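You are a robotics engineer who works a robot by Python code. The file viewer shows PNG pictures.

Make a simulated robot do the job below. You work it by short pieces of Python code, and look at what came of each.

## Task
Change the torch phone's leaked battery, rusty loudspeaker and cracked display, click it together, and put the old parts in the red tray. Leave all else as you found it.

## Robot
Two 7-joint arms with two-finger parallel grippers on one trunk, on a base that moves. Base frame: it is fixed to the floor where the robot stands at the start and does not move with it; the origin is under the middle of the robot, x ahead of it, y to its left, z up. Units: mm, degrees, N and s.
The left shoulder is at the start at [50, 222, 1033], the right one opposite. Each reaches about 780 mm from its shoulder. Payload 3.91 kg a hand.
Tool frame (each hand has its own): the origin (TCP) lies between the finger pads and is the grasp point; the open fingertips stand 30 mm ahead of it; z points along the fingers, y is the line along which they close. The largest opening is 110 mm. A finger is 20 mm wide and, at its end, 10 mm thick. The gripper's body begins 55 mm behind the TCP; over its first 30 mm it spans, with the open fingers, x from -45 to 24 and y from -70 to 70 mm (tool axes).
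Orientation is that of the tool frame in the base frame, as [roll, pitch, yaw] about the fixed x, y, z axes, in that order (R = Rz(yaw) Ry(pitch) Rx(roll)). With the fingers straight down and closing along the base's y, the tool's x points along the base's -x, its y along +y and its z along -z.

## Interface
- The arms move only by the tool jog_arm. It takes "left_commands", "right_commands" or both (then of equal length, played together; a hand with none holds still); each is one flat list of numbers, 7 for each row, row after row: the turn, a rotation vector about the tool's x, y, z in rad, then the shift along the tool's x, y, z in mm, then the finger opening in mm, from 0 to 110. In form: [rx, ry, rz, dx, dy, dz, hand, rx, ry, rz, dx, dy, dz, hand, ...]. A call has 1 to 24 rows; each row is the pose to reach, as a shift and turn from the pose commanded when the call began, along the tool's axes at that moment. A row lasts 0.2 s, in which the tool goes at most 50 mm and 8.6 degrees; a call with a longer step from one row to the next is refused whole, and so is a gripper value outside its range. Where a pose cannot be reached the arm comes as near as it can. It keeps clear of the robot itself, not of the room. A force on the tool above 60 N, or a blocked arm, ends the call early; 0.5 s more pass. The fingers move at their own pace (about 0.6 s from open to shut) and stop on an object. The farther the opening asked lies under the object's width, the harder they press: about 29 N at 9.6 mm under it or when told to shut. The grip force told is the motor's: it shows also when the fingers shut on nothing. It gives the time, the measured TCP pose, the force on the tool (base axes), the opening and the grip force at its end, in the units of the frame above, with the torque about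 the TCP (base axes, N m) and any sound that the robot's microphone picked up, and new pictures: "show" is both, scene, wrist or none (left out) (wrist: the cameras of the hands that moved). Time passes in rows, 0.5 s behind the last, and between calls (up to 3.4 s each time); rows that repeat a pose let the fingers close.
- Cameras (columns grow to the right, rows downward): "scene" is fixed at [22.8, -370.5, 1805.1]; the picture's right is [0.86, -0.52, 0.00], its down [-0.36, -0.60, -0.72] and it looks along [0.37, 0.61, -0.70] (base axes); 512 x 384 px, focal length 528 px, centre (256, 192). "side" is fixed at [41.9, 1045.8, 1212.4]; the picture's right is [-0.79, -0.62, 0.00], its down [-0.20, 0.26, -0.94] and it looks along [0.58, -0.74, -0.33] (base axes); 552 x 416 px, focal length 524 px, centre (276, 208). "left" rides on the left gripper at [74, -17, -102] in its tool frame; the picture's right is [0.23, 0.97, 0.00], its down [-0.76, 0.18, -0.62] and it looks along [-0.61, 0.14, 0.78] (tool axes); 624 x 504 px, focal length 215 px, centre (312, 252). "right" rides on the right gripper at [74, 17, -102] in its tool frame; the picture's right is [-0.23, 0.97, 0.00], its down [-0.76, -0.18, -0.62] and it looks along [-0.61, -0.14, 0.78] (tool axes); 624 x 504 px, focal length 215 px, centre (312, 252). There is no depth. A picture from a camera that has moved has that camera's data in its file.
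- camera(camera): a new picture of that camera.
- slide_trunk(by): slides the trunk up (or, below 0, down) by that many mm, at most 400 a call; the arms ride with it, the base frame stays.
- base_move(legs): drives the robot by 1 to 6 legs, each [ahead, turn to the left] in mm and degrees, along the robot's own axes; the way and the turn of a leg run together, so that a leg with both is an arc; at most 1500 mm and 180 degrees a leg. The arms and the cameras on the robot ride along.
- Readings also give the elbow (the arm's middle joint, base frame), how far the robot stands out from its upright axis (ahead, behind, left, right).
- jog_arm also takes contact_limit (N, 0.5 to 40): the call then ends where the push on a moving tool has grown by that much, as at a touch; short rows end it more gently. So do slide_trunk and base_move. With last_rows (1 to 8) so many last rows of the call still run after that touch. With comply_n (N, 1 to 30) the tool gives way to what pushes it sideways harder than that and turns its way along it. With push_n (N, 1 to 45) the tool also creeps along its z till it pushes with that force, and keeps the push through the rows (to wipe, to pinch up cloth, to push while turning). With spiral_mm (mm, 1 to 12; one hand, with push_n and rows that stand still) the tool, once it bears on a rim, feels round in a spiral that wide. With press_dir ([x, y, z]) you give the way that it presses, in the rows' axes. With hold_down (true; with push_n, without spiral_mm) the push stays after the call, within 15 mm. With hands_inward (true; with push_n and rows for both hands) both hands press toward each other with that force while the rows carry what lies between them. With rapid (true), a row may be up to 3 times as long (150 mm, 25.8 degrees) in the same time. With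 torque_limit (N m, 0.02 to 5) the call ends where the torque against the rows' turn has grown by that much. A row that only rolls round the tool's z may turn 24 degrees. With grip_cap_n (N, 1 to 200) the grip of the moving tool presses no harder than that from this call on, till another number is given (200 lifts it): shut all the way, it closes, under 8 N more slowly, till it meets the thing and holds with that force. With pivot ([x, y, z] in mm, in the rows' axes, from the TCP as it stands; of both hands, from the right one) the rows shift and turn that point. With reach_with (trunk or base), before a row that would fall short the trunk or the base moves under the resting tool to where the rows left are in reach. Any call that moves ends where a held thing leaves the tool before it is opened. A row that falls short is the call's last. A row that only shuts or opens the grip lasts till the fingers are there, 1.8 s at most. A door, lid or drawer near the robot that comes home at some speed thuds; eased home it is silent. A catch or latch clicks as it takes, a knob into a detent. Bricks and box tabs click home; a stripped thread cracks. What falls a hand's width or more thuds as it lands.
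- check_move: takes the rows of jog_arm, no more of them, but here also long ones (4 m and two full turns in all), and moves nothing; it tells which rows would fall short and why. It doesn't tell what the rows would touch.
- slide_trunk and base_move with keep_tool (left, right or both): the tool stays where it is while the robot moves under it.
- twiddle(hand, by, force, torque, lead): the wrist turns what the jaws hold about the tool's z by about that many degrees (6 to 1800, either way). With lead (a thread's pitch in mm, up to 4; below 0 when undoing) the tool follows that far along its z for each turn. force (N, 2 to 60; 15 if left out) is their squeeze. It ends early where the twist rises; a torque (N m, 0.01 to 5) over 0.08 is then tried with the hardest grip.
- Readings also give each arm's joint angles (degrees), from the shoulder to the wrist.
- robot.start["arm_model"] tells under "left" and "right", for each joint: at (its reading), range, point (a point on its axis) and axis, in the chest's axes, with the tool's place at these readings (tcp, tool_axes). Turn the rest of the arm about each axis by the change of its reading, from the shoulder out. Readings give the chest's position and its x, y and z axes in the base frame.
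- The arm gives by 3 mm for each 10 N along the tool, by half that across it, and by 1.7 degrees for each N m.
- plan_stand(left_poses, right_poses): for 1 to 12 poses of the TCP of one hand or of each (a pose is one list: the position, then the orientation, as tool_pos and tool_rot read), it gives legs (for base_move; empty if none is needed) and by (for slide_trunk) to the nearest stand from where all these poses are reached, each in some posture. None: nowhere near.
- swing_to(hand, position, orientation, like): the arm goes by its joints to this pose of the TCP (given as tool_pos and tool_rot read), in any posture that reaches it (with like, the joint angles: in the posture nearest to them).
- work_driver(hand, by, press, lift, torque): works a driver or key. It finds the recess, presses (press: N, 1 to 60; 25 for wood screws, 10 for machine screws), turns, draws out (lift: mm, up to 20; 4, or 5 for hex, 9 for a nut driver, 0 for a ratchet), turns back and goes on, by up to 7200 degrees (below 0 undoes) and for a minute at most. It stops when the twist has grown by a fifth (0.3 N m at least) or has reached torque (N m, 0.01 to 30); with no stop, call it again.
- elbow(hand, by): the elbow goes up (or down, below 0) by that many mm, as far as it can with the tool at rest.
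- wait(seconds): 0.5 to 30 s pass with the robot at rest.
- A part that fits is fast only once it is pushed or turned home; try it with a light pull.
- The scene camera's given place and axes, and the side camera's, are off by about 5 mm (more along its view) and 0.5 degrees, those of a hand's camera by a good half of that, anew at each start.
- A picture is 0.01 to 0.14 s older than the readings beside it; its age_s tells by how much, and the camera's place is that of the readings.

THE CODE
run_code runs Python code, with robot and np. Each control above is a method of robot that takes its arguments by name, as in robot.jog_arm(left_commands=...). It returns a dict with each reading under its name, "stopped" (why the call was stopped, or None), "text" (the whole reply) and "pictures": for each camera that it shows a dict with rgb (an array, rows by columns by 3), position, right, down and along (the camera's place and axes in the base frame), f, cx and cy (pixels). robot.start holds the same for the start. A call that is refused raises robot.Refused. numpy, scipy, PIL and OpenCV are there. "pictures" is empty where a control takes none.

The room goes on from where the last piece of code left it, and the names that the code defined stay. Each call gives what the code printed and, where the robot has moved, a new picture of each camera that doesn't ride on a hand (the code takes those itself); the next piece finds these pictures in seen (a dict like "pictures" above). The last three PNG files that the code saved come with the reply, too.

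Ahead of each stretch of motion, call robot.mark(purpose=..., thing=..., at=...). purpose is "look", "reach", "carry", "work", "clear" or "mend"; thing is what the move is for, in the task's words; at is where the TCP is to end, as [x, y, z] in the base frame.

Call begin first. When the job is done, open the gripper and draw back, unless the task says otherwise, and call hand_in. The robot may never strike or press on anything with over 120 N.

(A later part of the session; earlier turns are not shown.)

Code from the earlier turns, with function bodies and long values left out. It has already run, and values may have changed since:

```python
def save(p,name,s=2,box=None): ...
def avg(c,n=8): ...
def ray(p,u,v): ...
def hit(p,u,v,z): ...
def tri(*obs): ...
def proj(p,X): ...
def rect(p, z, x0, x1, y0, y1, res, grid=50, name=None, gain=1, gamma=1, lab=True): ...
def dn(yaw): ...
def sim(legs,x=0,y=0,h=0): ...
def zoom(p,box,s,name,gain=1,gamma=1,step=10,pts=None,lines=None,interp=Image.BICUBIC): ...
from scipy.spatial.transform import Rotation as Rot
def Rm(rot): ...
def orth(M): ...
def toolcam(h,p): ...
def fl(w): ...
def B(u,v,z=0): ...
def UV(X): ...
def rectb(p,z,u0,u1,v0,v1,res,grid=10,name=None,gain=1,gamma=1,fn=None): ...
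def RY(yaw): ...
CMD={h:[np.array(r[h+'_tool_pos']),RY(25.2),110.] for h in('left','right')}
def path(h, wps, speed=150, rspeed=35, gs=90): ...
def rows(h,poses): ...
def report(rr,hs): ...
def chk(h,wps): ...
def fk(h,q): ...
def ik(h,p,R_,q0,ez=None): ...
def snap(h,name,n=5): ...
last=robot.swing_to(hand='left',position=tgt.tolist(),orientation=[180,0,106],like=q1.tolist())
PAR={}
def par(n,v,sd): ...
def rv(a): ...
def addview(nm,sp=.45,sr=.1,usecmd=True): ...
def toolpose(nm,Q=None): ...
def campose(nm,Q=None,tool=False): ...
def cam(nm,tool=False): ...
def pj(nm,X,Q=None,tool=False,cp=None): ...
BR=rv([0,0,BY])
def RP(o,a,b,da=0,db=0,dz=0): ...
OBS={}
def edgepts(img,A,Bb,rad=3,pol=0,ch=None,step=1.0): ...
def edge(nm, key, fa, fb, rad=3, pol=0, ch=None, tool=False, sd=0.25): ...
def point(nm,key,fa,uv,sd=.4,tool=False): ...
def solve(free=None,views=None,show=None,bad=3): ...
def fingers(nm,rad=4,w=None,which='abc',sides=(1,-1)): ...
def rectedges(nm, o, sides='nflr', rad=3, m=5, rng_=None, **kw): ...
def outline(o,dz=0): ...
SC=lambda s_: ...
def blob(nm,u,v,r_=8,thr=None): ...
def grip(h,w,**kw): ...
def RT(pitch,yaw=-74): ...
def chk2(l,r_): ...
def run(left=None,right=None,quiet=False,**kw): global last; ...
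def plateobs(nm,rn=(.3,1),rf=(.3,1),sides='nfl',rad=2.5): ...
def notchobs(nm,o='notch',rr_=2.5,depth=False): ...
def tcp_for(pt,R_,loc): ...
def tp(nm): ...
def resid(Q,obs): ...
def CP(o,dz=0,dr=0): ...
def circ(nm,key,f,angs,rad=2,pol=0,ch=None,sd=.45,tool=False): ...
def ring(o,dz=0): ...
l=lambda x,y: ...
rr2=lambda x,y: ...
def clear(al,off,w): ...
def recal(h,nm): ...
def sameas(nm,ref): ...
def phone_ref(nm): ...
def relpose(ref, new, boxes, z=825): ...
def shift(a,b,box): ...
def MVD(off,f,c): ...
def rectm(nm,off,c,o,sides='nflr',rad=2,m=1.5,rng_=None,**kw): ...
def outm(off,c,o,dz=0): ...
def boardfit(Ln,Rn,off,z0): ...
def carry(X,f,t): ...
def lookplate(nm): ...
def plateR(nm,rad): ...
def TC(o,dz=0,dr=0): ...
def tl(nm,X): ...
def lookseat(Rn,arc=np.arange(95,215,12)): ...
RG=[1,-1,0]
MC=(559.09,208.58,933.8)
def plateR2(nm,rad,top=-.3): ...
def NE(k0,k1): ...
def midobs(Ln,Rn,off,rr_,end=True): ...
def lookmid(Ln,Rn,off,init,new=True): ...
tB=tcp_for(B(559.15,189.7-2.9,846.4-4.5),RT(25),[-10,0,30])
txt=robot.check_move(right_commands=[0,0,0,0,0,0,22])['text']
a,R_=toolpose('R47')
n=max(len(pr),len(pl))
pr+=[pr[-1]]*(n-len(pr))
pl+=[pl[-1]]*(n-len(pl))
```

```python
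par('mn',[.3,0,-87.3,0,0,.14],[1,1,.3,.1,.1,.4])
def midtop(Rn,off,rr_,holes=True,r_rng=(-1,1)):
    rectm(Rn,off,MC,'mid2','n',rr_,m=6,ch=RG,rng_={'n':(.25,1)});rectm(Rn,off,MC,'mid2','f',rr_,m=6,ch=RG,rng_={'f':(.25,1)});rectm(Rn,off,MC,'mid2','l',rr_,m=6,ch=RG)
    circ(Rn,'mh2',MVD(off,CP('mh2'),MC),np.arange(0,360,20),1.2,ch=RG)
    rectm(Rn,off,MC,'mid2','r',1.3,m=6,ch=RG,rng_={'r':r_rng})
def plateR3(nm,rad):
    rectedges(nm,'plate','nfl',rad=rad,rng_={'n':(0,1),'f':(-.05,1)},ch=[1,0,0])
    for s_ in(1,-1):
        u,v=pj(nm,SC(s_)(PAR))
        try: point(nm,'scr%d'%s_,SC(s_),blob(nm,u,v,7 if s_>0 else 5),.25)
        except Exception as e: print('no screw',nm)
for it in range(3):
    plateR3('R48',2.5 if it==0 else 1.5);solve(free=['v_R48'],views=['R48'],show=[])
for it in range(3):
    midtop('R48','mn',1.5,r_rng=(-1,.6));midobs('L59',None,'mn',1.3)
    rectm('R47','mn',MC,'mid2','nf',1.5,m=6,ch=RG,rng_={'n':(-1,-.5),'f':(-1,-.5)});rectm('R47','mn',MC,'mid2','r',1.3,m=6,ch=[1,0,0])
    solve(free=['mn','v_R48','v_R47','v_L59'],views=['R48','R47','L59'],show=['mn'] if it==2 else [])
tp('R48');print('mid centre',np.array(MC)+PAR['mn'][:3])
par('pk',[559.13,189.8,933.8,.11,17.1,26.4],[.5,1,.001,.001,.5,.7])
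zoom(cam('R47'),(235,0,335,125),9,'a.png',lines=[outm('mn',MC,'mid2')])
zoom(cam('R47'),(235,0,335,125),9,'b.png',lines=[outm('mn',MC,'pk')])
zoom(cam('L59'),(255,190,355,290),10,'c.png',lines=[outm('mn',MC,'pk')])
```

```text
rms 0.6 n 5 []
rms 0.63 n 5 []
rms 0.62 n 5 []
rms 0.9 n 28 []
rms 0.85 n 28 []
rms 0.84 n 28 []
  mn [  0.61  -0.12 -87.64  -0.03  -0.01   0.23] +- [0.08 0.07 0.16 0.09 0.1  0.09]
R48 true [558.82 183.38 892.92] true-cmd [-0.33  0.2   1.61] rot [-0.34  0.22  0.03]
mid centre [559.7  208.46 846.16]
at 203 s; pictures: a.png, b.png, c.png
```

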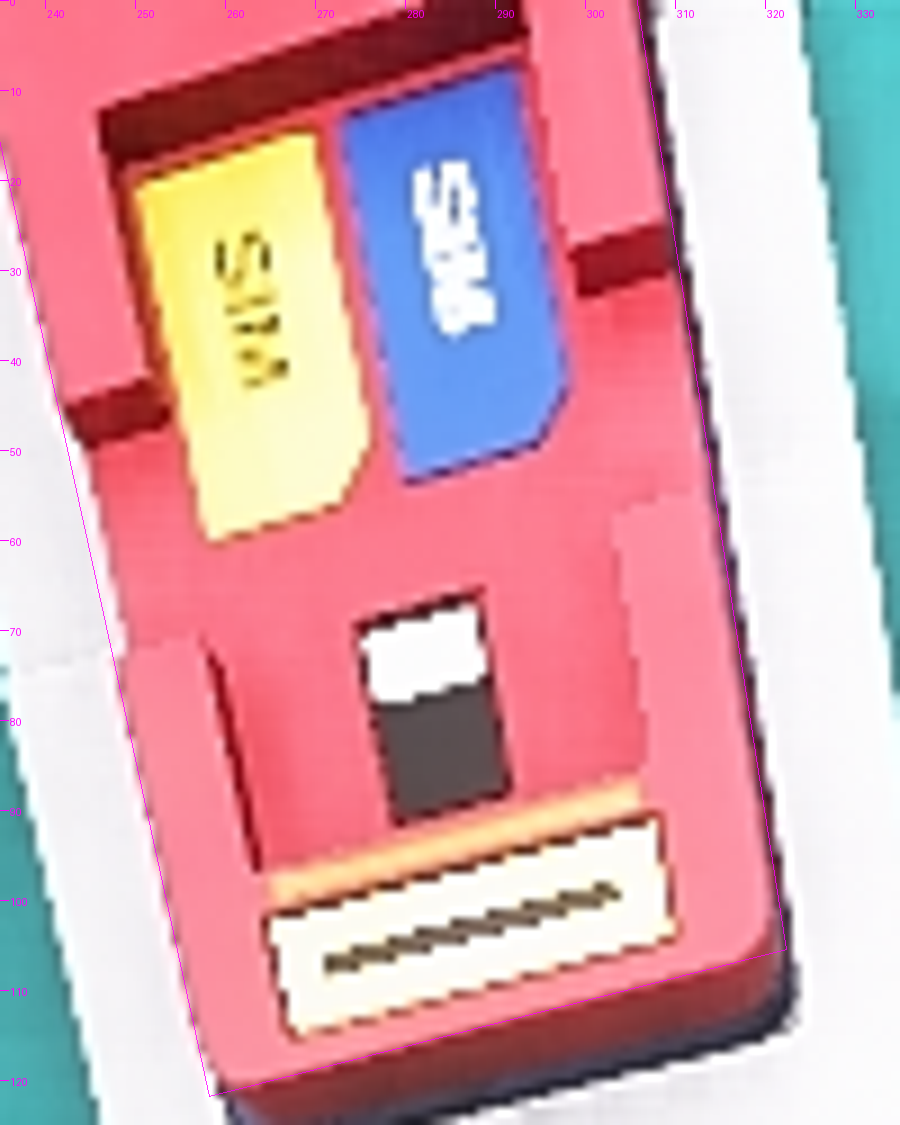

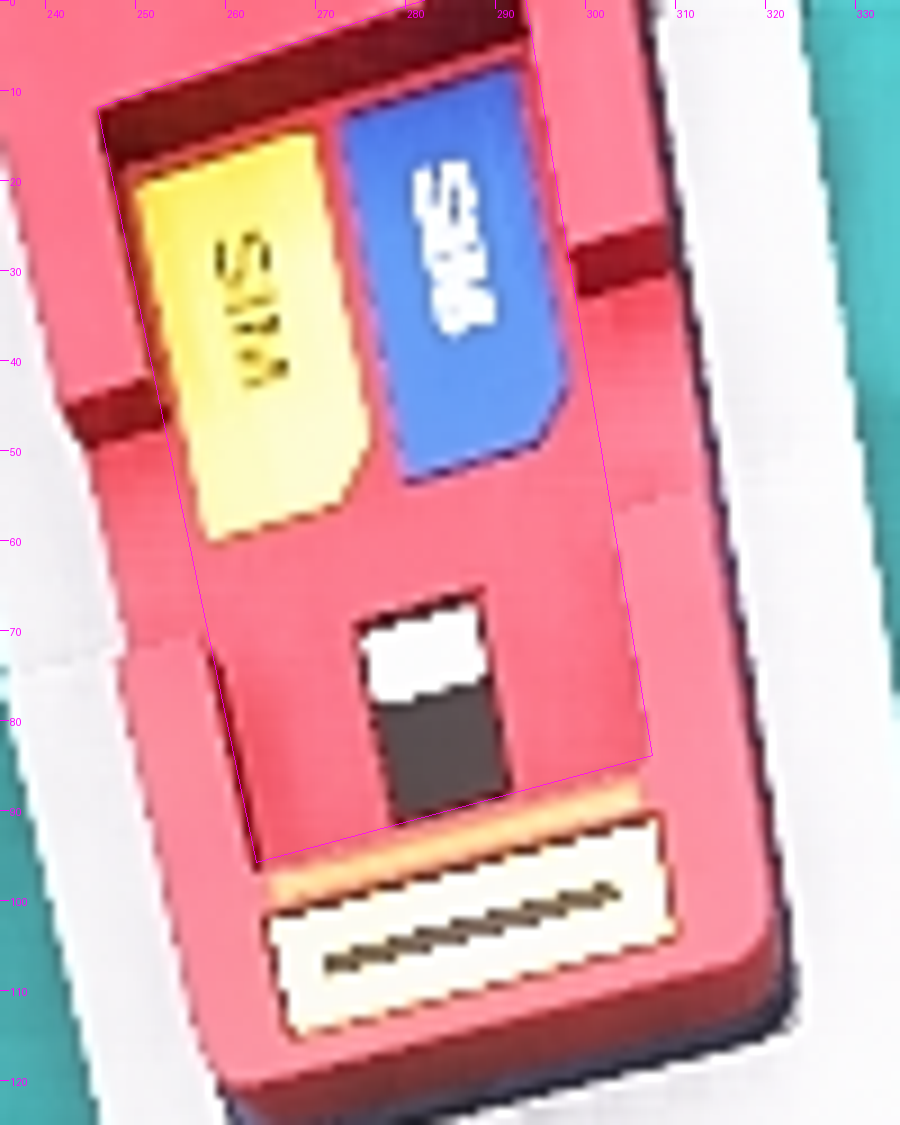

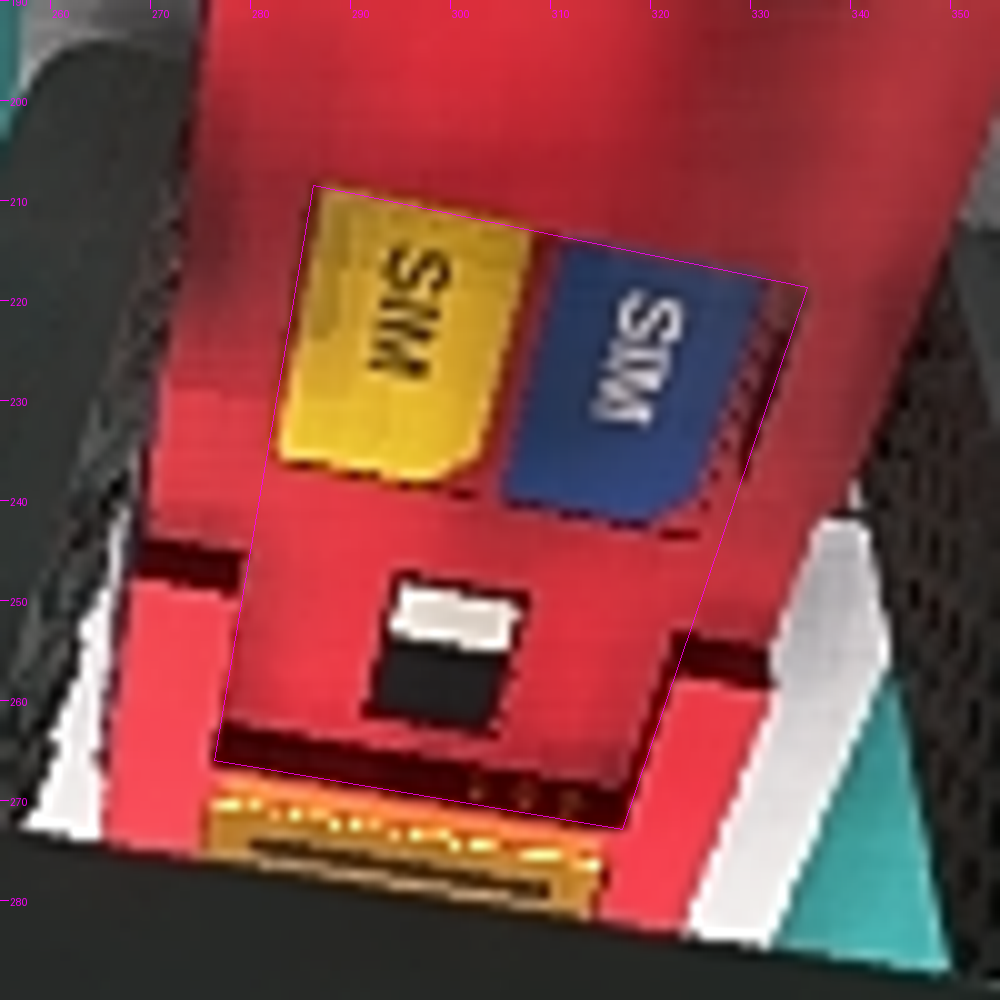

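```python
for it in range(2):
    rectm('R47','mn',MC,'pk','l',1.3,m=1.5,rng_={'l':(-1,.3)},ch=[1,1,1]);rectm('R47','mn',MC,'pk','n',1.2,m=1.5,rng_={'n':(.4,1)},ch=[1,1,1]);rectm('R47','mn',MC,'pk','f',1.2,m=1.5,rng_={'f':(.4,.85)},ch=[1,1,1])
    rectm('R47','mn',MC,'pk','r',1.2,m=1.5,rng_={'r':(-.2,.25)},ch=[1,0,0])
    rectm('L59','mn',MC,'pk','r',1.3,m=1.5,ch=[1,0,0]);rectm('L59','mn',MC,'pk','l',1.3,m=1.5,rng_={'l':(-.9,-.15)},ch=[0,1,0]);rectm('L59','mn',MC,'pk','l',1.3,m=1.5,rng_={'l':(.1,.7)},ch=[1,0,-1])
    solve(free=['pk','mn','v_R47','v_L59'],views=['R47','L59'],show=['pk','mn'] if it else [])
for k in[k for k in OBS if k[0]=='R48' and k[1][:3]=='pla']: o=OBS[k];OBS[k]=o[:5]+(.8,)+o[6:]
solve(free=['v_R48'],views=['R48'],show=[],bad=2);tp('R48')
pkc=MVD('mn',RP('pk',0,0),MC)(PAR);pkyaw=PAR['pk'][3]+PAR['mn'][5];print('pocket',UV(pkc),pkyaw)
# battery: carried from the pick
b0=carry(B(*PAR['nb'][:3]),toolpose('R42'),toolpose('R48'));print(UV(b0))
Rrel=toolpose('R48')[1]@toolpose('R42')[1].T;nrm=Rrel@[0,0,1];ax=Rrel@BR@rv([0,0,PAR['nb'][3]])@[0,1,0];print('normal',UV(nrm),'yaw',np.degrees(np.arctan2(-UV(ax)[0],UV(ax)[1])))
print(shift('R42','R48',(290,195,335,262)),shift('R42','R47',(290,195,335,262)))
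par('nb2',PAR['nb'],[1,1,.001,1,.001,.001])
for it in range(2):
    rectedges('R42','nb2','lr',rad=1.5,m=2,ch=[1,0,0]);rectedges('R42','nb2','n',rad=1.5,m=1,rng_={'n':(.6,1)},ch=[1,0,0]);edge('R42','n2',RP('nb2',-1,-.95),RP('nb2',-1,-.5),1.5,ch=[1,0,0]);rectedges('R42','nb2','f',rad=1.5,m=1,rng_={'f':(.6,1)},ch=[1,0,0])
    solve(free=['nb2'],views=['R42'],show=None if it else [])
def batnow(Rn):
    f,t=toolpose('R42'),toolpose(Rn);b=carry(B(*PAR['nb2'][:3]),f,t);Rrel=t[1]@f[1].T;ax=UV(Rrel@BR@rv([0,0,PAR['nb2'][3]])@[0,1,0]);n=UV(Rrel@[0,0,1])
    yw=np.degrees(np.arctan2(-ax[0],ax[1]));print('battery top',UV(b),'yaw',round(yw,2),'tilt deg',np.degrees(n[:2]).round(2),'to pocket',UV(pkc-b),round(pkyaw-yw,2));return b,Rrel,yw
b,Rrel,yw=batnow('R48')
zoom(cam('R48'),(240,80,380,300),5,'a.png',lines=[outm('mn',MC,'mid2'),outm('mn',MC,'pk'),carry(outline('nb2'),toolpose('R42'),toolpose('R48'))])
```

```text
rms 0.45 n 25 []
rms 0.44 n 25 []
  pk [558.94 189.71 933.8    0.11  17.27  26.63] +- [0.15 0.1  0.   0.   0.09 0.07]
  mn [  0.56  -0.05 -87.46  -0.04  -0.02   0.29] +- [0.09 0.08 0.18 0.09 0.1  0.09]
rms 1.29 n 10 [(('R48', 'mmid2f0.25'), [-0.7, -0.7]), (('R48', 'mh2'), [0.9, 0.8, 0.8, 0.8, 0.8, 0.6, 0.6, 0.5, 0.4, 0.4, 0.4, 0.5, 0.6, 0.7, 0.8, 0.9])]
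R48 true [558.82 183.34 893.11] true-cmd [-0.33  0.16  1.79] rot [-0.26  0.24  0.09]
pocket [559.6  189.66 846.35] 0.40141911659412294
[559.09 189.55 866.5 ]
normal [0.   0.01 1.  ] yaw 0.020292675034030497
(array([0.03, 0.1 ], dtype=float32), 0.918) (array([0.03, 0.06], dtype=float32), 0.898)
rms 0.26 n 5 []
rms 0.26 n 5 []
  nb2 [ 742.76 -135.76  829.13   67.2    16.84   26.26] +- [0.08 0.08 0.   0.2  0.   0.  ]
battery top [558.82 189.52 866.5 ] yaw 0.01 tilt deg [0.2 0.3] to pocket [  0.78   0.14 -20.15] 0.4
at 203 s; pictures: a.png
```

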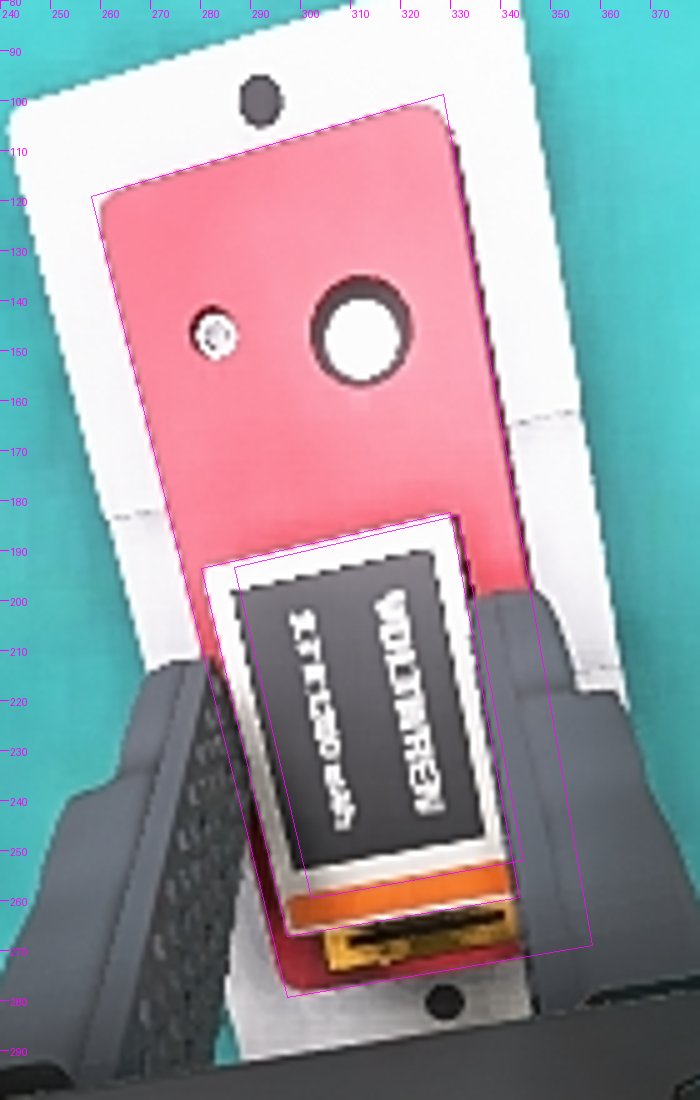

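```python
def aimbat(Rn,dz,b,yw,lev=None):
    a,R_=toolpose(Rn);dR=rv([0,0,pkyaw-yw])@(np.eye(3) if lev is None else lev)
    na=pkc+[0,0,dz]+dR@(a-b);return CMD['right'][0]+(na-a),dR@CMD['right'][1]
recal('right','R48')
n=Rrel@[0,0,1.];lev=Rot.from_rotvec(np.cross(n,[0,0,1])).as_matrix()
t,Rt=aimbat('R48',7.2,b,yw,lev)
robot.mark(purpose='carry',thing='new battery',at=(t-[0,0,7.2]).tolist())
run(right=path('right',[(t+[0,0,7],Rt,None),(t,Rt,None)],speed=12),contact_limit=3)
def lookbat(Rn):
    snap('right',Rn);addview(Rn,.8,.2,usecmd=False)
    for it in range(3):
        plateR3(Rn,2.5 if it==0 else 1.5)
        if it:
            midtop(Rn,'mn',1.5,r_rng=(-1,.6))
            for k in[k for k in OBS if k[0]==Rn and k[1][:3]=='pla']: o=OBS[k];OBS[k]=o[:5]+(.6,)+o[6:]
            k=(Rn,'mh2');o=OBS[k];OBS[k]=o[:5]+(.8,)+o[6:]
        solve(free=['v_'+Rn],views=[Rn],show=[],bad=2.5)
    tp(Rn);r=batnow(Rn)
    zoom(cam(Rn),(265,165,365,290),9,'a.png',gamma=1.2);zoom(cam(Rn),(265,165,365,290),9,'b.png',lines=[outm('mn',MC,'mid2'),outm('mn',MC,'pk')])
    return r
b,Rrel,yw=lookbat('R49')
```

```text
right uvz [559.78 181.74 879.5 ] err [ 0.23 -1.6  -0.63] rerr [-0.1   0.11  0.16] F [ 0.52 -1.09 -0.7 ] T [-0.02 -0.03 -0.03] w 32.7 g 27.6 J [90.6, 45.0, -87.4, 138.8, -93.3, 67.1, 13.6] elb [635.0, -8.3, 1041.8]
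  t 204.5 stopped: None ["right joints allow a turn about the tool's z of: [160.0, -180.0]"]
rms 1.75 n 5 [(('R49', 'platen'), [0.0, 0.7]), (('R49', 'scr-1'), [0.2, 0.9])]
rms 1.61 n 10 [(('R49', 'scr-1'), [0.3, 1.6]), (('R49', 'mmid2f0.25'), [-0.7, -0.7])]
rms 1.64 n 10 [(('R49', 'scr-1'), [0.4, 1.8]), (('R49', 'mmid2f0.25'), [-0.8, -0.7])]
R49 true [559.98 183.04 880.37] true-cmd [ 0.43 -0.31  0.25] rot [-0.3   0.01  0.3 ]
battery top [560.11 189.33 853.8 ] yaw 0.61 tilt deg [-0.22  0.04] to pocket [-0.51  0.32 -7.44] -0.21
at 205 s; pictures: scene, side, a.png, b.png
```

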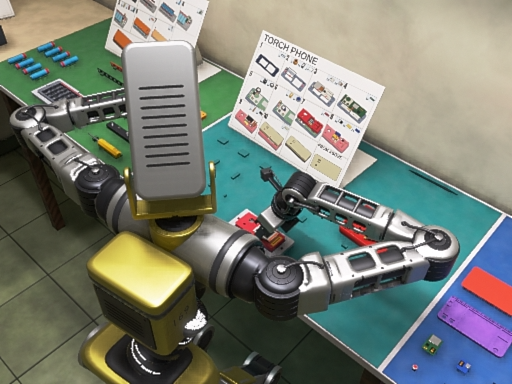

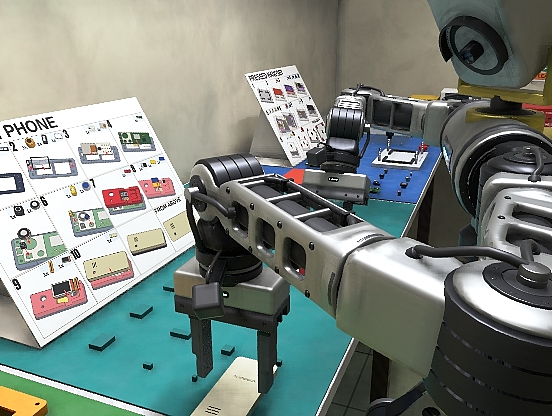

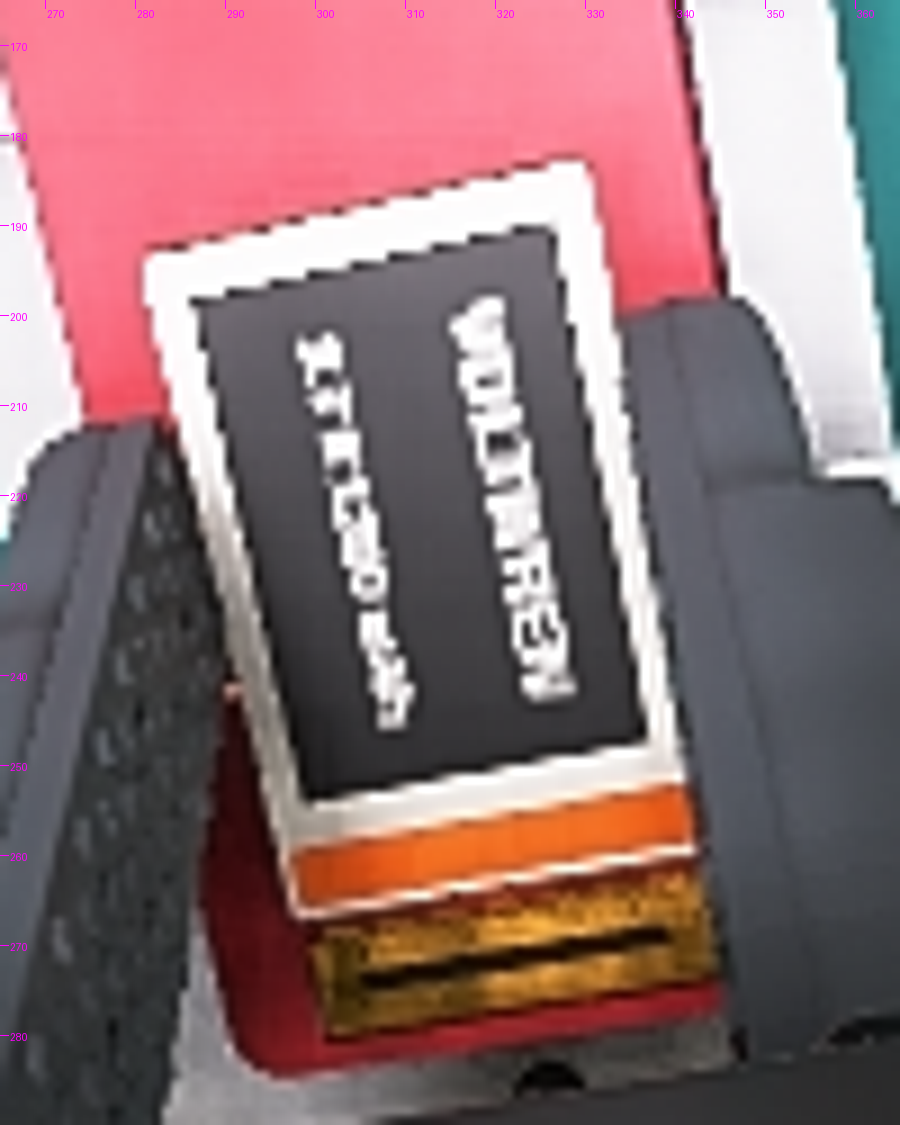

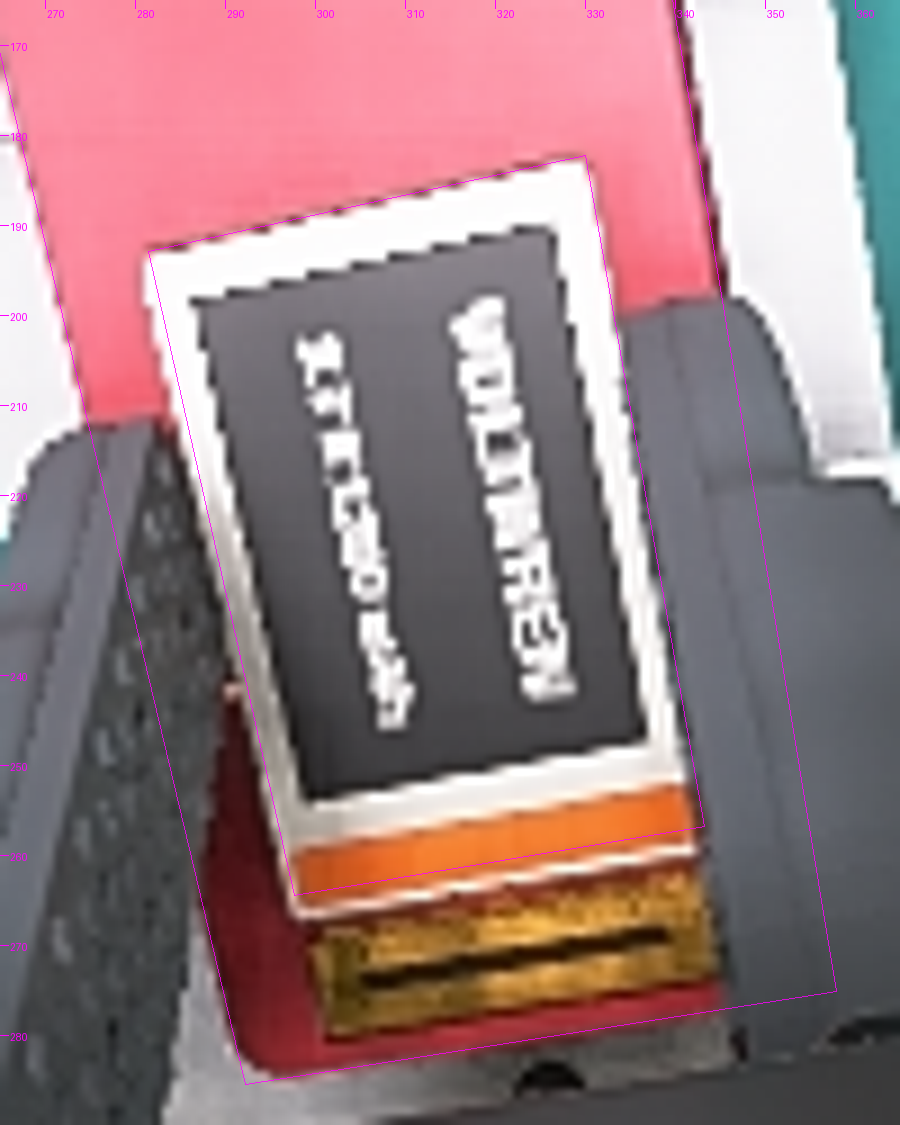

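```python
def fitbat(Rn):
    for it in range(3):
        plateR3(Rn,2.5 if it==0 else 1.5);OBS.pop((Rn,'scr-1'),None)
        if it:
            midtop(Rn,'mn',1.5,r_rng=(-1,.6));rectm(Rn,'mn',MC,'mid2','n',1.5,m=6,ch=RG,rng_={'n':(-1,-.76)})
            for k in[k for k in OBS if k[0]==Rn and (k[1][:3]=='pla' or k[1]=='mmid2f0.25')]: o=OBS[k];OBS[k]=o[:5]+(.6,)+o[6:]
            k=(Rn,'mh2');o=OBS[k];OBS[k]=o[:5]+(.8,)+o[6:]
        solve(free=['v_'+Rn],views=[Rn],show=['v_'+Rn] if it==2 else [],bad=1.5)
    tp(Rn);r=batnow(Rn)
    zoom(cam(Rn),(265,165,365,290),9,'a.png',gamma=1.2);zoom(cam(Rn),(240,80,380,300),5.5,'b.png',lines=[outm('mn',MC,'mid2'),outm('mn',MC,'pk'),outline('plate')])
    return r
for k in[k for k in OBS if k[0]=='R49']:del OBS[k]
b,Rrel,yw=fitbat('R49')
```

```text
rms 0.72 n 4 []
rms 0.85 n 10 [(('R49', 'mmid2f0.25'), [-0.9, -0.9])]
rms 0.79 n 10 []
  v_R49 [-0.1   0.84  0.64 -0.08 -0.09  0.08] +- [0.16 0.19 0.21 0.16 0.18 0.08]
R49 true [560.07 183.   880.16] true-cmd [ 0.52 -0.35  0.03] rot [-0.18  0.09  0.26]
battery top [560.16 189.35 853.59] yaw 0.57 tilt deg [-0.15 -0.08] to pocket [-0.57  0.31 -7.24] -0.17
at 205 s; pictures: a.png, b.png
```

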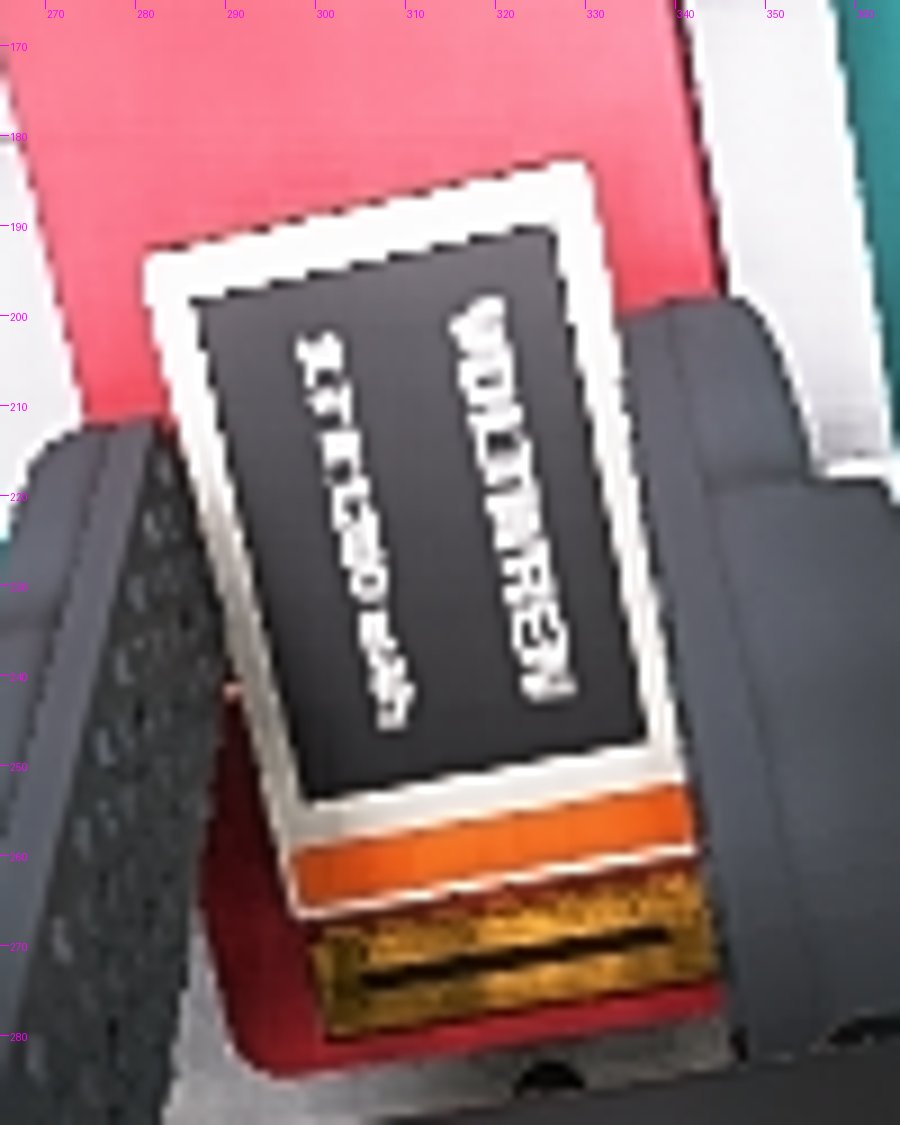

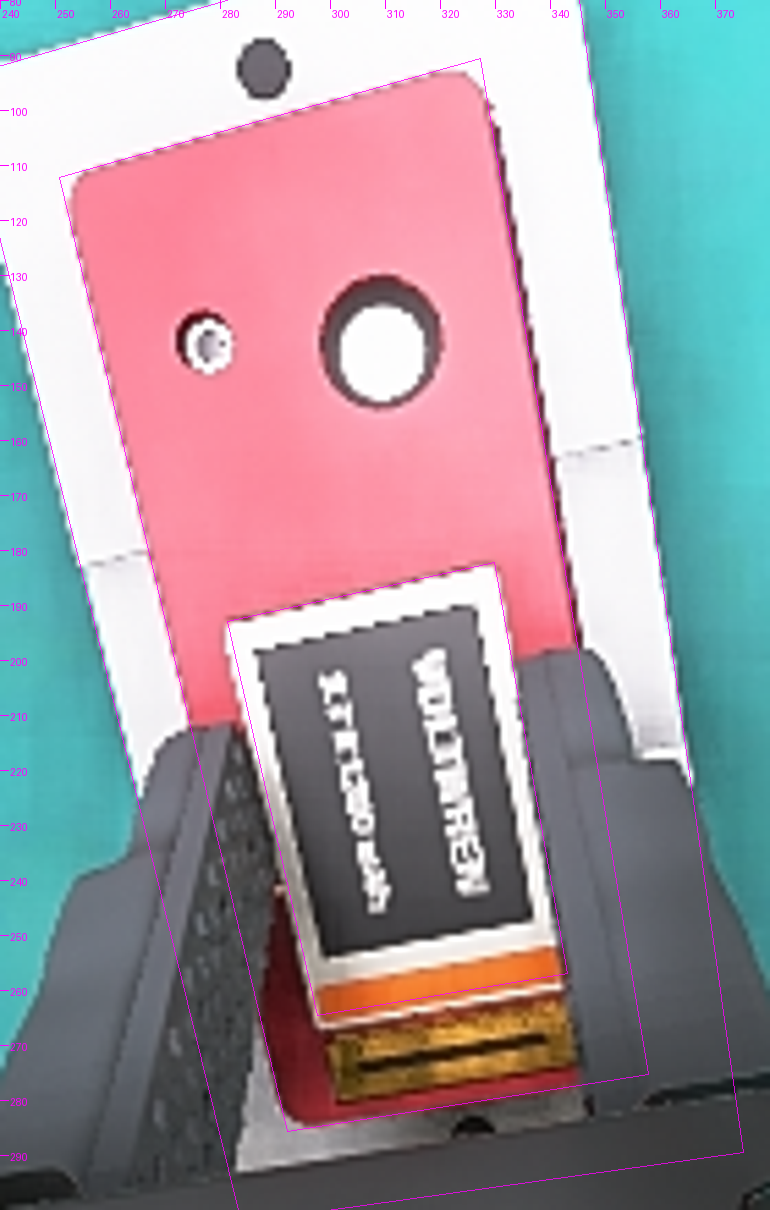

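```python
recal('right','R49')
t,Rt=aimbat('R49',-1.5,b-B(.08,0,0),yw)
robot.mark(purpose='work',thing='new battery',at=(t+[0,0,1.5]).tolist())
run(right=path('right',[(t+[0,0,8.0],Rt,None),(t,Rt,None)],speed=5.5),contact_limit=4)
def lookbat(Rn):
    snap('right',Rn);addview(Rn,.8,.2,usecmd=False);r=fitbat(Rn);print('in hand shift',shift('R49',Rn,(290,195,335,262)));return r
b,Rrel,yw=lookbat('R50')
```

```text
right uvz [559.59 182.53 873.2 ] err [ 0.03 -0.78 -0.5 ] rerr [-0.1   0.11  0.33] F [0.36 0.52 0.  ] T [-0.01  0.   -0.04] w 32.7 g 27.7 J [89.7, 44.9, -88.1, 139.0, -94.8, 66.8, 14.0] elb [636.0, -8.5, 1036.0]
  t 206.8 stopped: stopped in row 9 (right hand): the force on the tool changed by as much as was asked; the commanded pose now lies on the row's line, as far along as the tool got ["right joints allow a turn about the tool's z of: [160.0, -180.0]", 'heard: snap', "stopped in row 9 (right hand): the force on the tool changed by as much as was asked; the commanded pose now lies on the row's line, as far along as the tool got"]
rms 0.77 n 4 [(('R50', 'platen'), [-0.4, 0.3])]
rms 0.96 n 10 [(('R50', 'mmid2l-1'), [-0.6, -0.5])]
rms 0.95 n 10 [(('R50', 'mmid2l-1'), [-0.5, -0.4])]
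  v_R50 [-0.02  1.09  0.79 -0.15  0.04  0.14] +- [0.15 0.17 0.21 0.16 0.18 0.08]
R50 true [559.72 183.55 874.06] true-cmd [0.16 0.24 0.36] rot [-0.19  0.19  0.48]
battery top [559.76 189.9  847.5 ] yaw 0.63 tilt deg [-0.04 -0.07] to pocket [-0.16 -0.24 -1.14] -0.23
in hand shift (array([-0.  , -0.02], dtype=float32), 0.994)
at 207 s; pictures: scene, side, a.png, b.png
```

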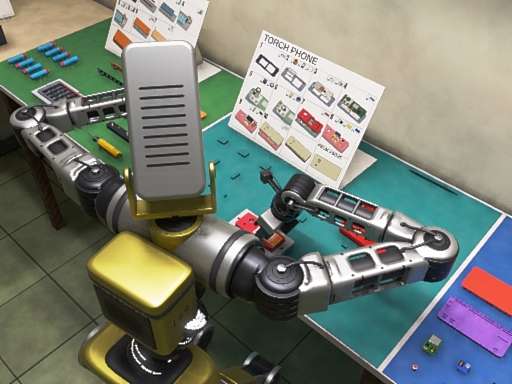

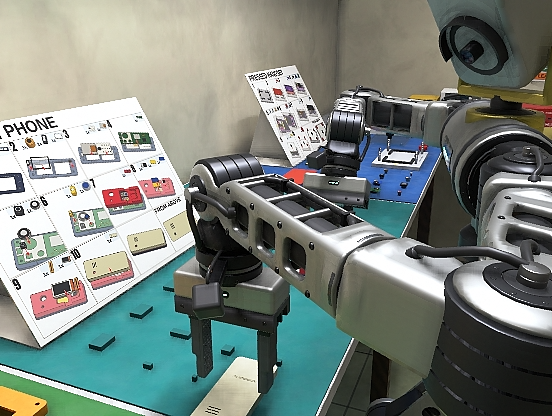

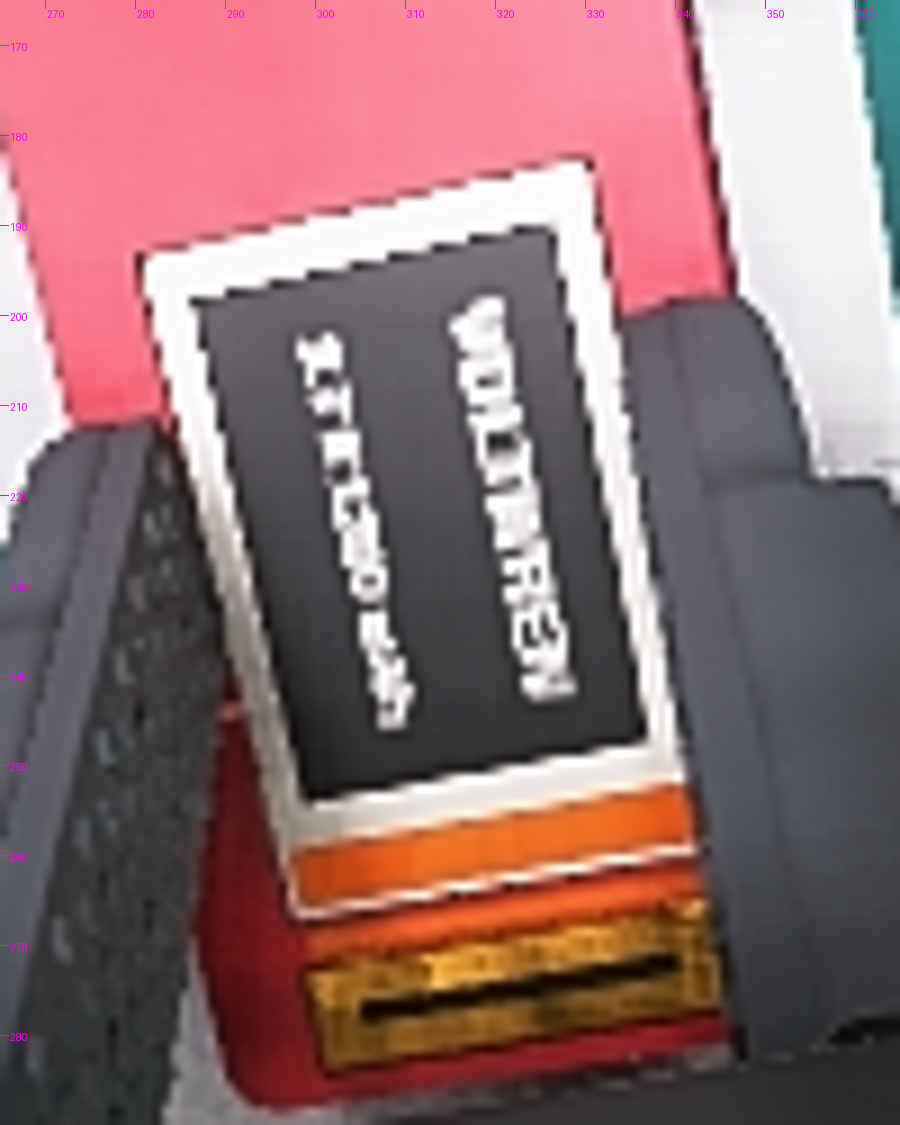

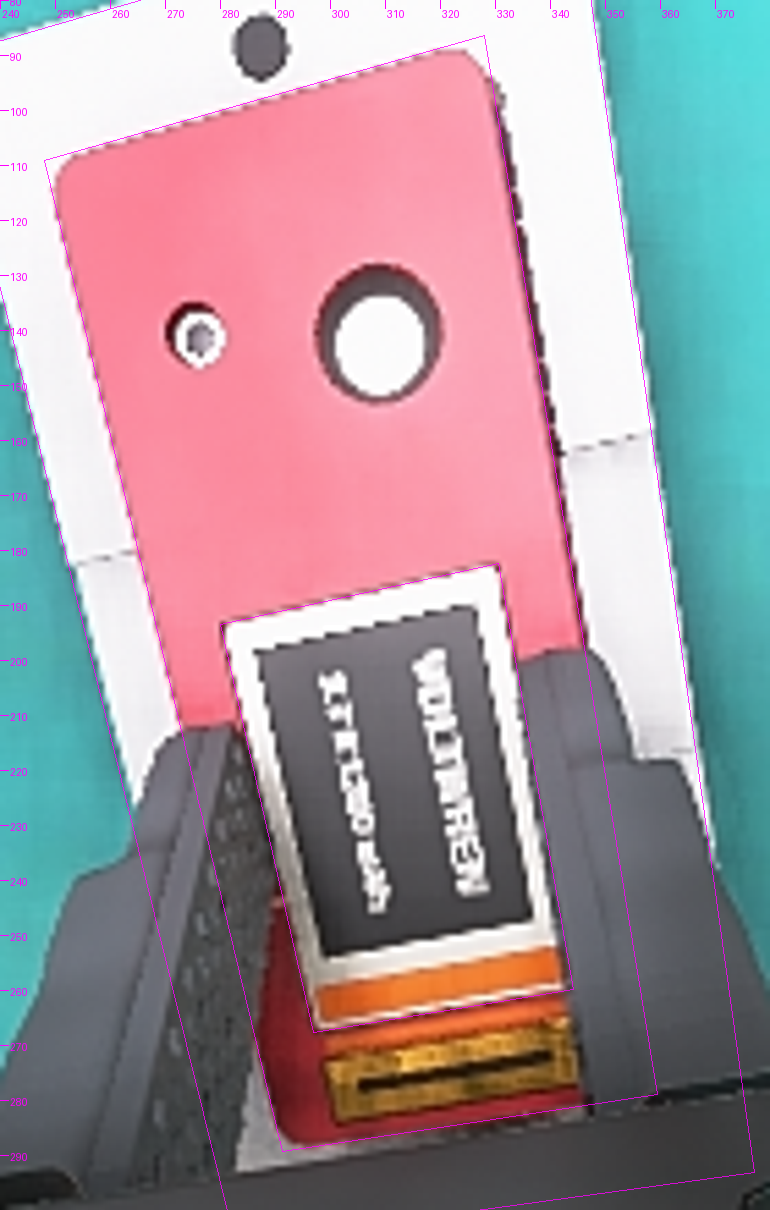

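```python
recal('right','R50');g=CMD['right'][0].copy();Rt=CMD['right'][1]
robot.mark(purpose='work',thing='new battery',at=g.tolist())
run(right=[(g-[0,0,z],Rt,22) for z in(1.2,2.4,3.6,3.6)])
snap('right','R51',3)
run(right=[(g+[0,0,z],Rt,22) for z in(-1.8,-.2,.7,1.0)])
snap('right','R52',3)
for nm in['R51','R52']:
    print(nm,[shift('R50',nm,b_)[0].round(2) for b_ in[(290,195,335,262),(265,120,325,158),(300,266,340,282),(278,78,297,98),(345,150,364,170)]])
```

```text
right uvz [559.59 182.53 873.1 ] err [-0.13 -1.03  2.64] rerr [0.   0.11 0.33] F [ 0.41 -0.74  8.3 ] T [-0.08  0.08 -0.01] w 32.7 g 28.2 J [89.6, 44.9, -88.1, 139.0, -94.9, 66.7, 13.9] elb [630.8, -10.6, 1036.5]
  t 207.6 stopped: None ["right joints allow a turn about the tool's z of: [160.0, -180.0]"]
right uvz [559.59 182.53 873.7 ] err [-0.13 -1.03 -1.36] rerr [0.   0.29 0.41] F [ 0.41  0.71 -1.5 ] T [-0.01 -0.02 -0.03] w 32.7 g 27.7 J [89.7, 44.9, -87.9, 139.0, -94.7, 66.9, 13.9] elb [630.8, -10.6, 1036.5]
  t 208.6 stopped: None ["right joints allow a turn about the tool's z of: [160.0, -180.0]"]
R51 [array([-0.  ,  0.01], dtype=float32), array([0.02, 0.06], dtype=float32), array([0.04, 0.03], dtype=float32), array([0.12, 0.14], dtype=float32), array([-0.02,  0.02], dtype=float32)]
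R52 [array([-0.  , -0.01], dtype=float32), array([0.03, 0.01], dtype=float32), array([0.04, 0.02], dtype=float32), array([0.34, 0.34], dtype=float32), array([0.1 , 0.17], dtype=float32)]
at 209 s; pictures: scene, side
```

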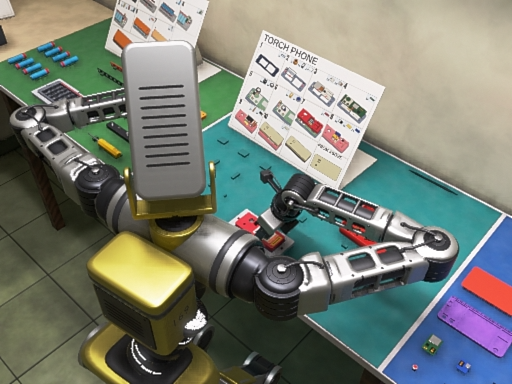

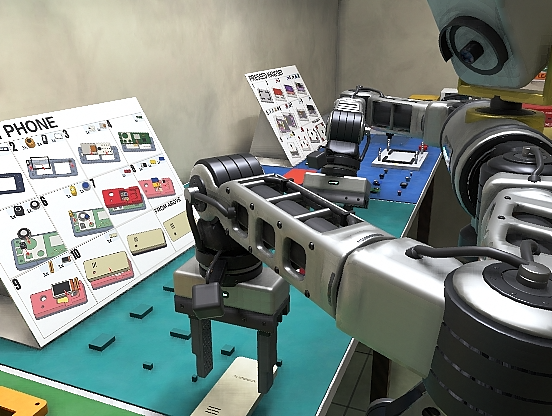

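```python
par('cv',[550,570,831.5,0,27.06,62.9],[3,3,.8,1.5,.05,.1])
for it in range(3):
    rectedges('L61','cv',rad=3 if it==0 else 1.5,m=8,ch=[1,0,0]);solve(free=['cv'],views=['L61'],show=None if it==2 else [])
tp('L61')
zoom(cam('L61'),(240,80,400,290),5,'b.png',lines=[outline('cv')])
g0=g-[0,0,.3]
prr=None
sv=[x if np.isscalar(x) else x.copy() for x in CMD['right']]
pr=[(g+[0,0,.2],Rt,22),(g0,Rt,22),(g0,Rt,30),(g0,Rt,38),(g0,Rt,41)]
CMD['right']=[g0,Rt,41];pr2=path('right',[(g0+[0,0,14],None,41),(B(572,160,905),None,41),(B(596,60,910),RT(25),41)],speed=100);CMD['right']=sv
print(robot.check_move(right_commands=rows('right',pr+pr2))['text'],len(pr+pr2))
```

```text
rms 0.39 n 4 []
rms 0.39 n 4 []
rms 0.39 n 4 []
  cv [550.31 569.97 831.34  -0.01  27.04  62.93] +- [0.1  0.13 0.3  0.14 0.05 0.09]
L61 true [550.17 570.13 878.15] true-cmd [0.17 0.13 0.15] rot [-0.04 -0.    0.08]
every row is in reach 14
at 209 s; pictures: scene, side, b.png
```

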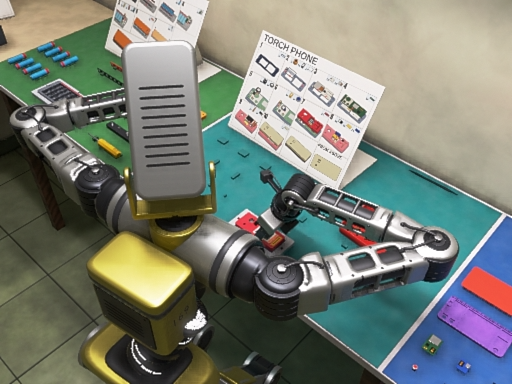

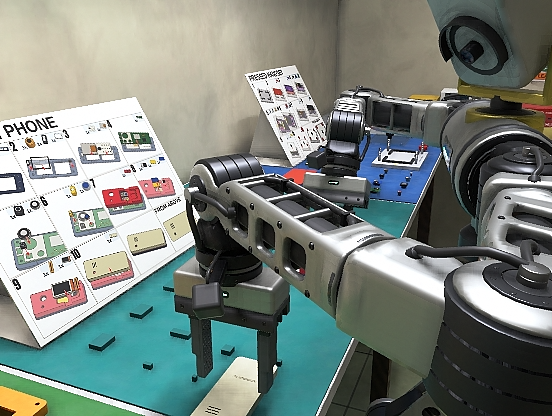

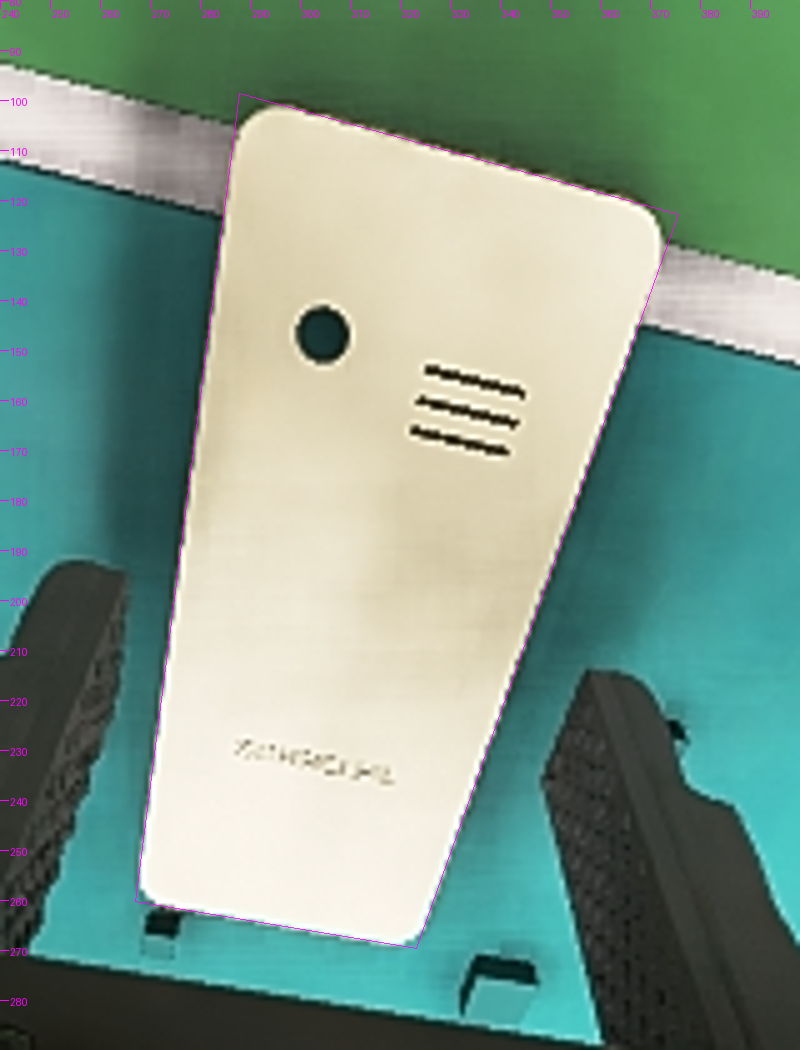

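```python
recal('left','L61');c=PAR['cv'];tL=B(c[0],c[1],c[2]+23.7)
robot.mark(purpose='clear',thing='new battery',at=B(596,60,910).tolist())
run(right=pr,quiet=True)
robot.mark(purpose='reach',thing='back cover (right hand draws back)',at=tL.tolist())
run(right=pr2,left=path('left',[(tL+[0,0,10],-74,62),(tL,-74,61)],speed=15))
snap('left','L62');addview('L62')
snap('right','R53');addview('R53',.8,.2,usecmd=False)
zoom(cam('L62'),(240,80,400,290),5,'b.png',lines=[outline('cv')]);zoom(cam('R53'),(200,0,340,160),7,'a.png')
```

```text
left uvz [549.7  569.96 854.2 ] err [-0.61 -0.   -0.84] rerr [-0.1  0.1  0.2] F [ 0.38 -0.11  0.  ] T [-0.03 -0.    0.01] w 61.8 g 0.1 J [85.4, 81.4, -83.9, 123.8, 90.5, -91.7, -56.6] elb [90.4, 767.0, 1036.9]
right uvz [596.27  59.03 908.6 ] err [ 0.27 -0.97 -1.4 ] rerr [0.1  0.27 0.23] F [-0.58 -0.56  0.7 ] T [0.03 0.   0.02] w 41.3 g 0.0 J [89.8, 74.9, -79.1, 138.0, -74.3, 73.3, -17.8] elb [555.6, -140.9, 1044.4]
  t 212.3 stopped: None ["left joints allow a turn about the tool's z of: [110.0, -220.0]", "right joints allow a turn about the tool's z of: [190.0, -150.0]"]
at 212 s; pictures: scene, side, b.png, a.png
```

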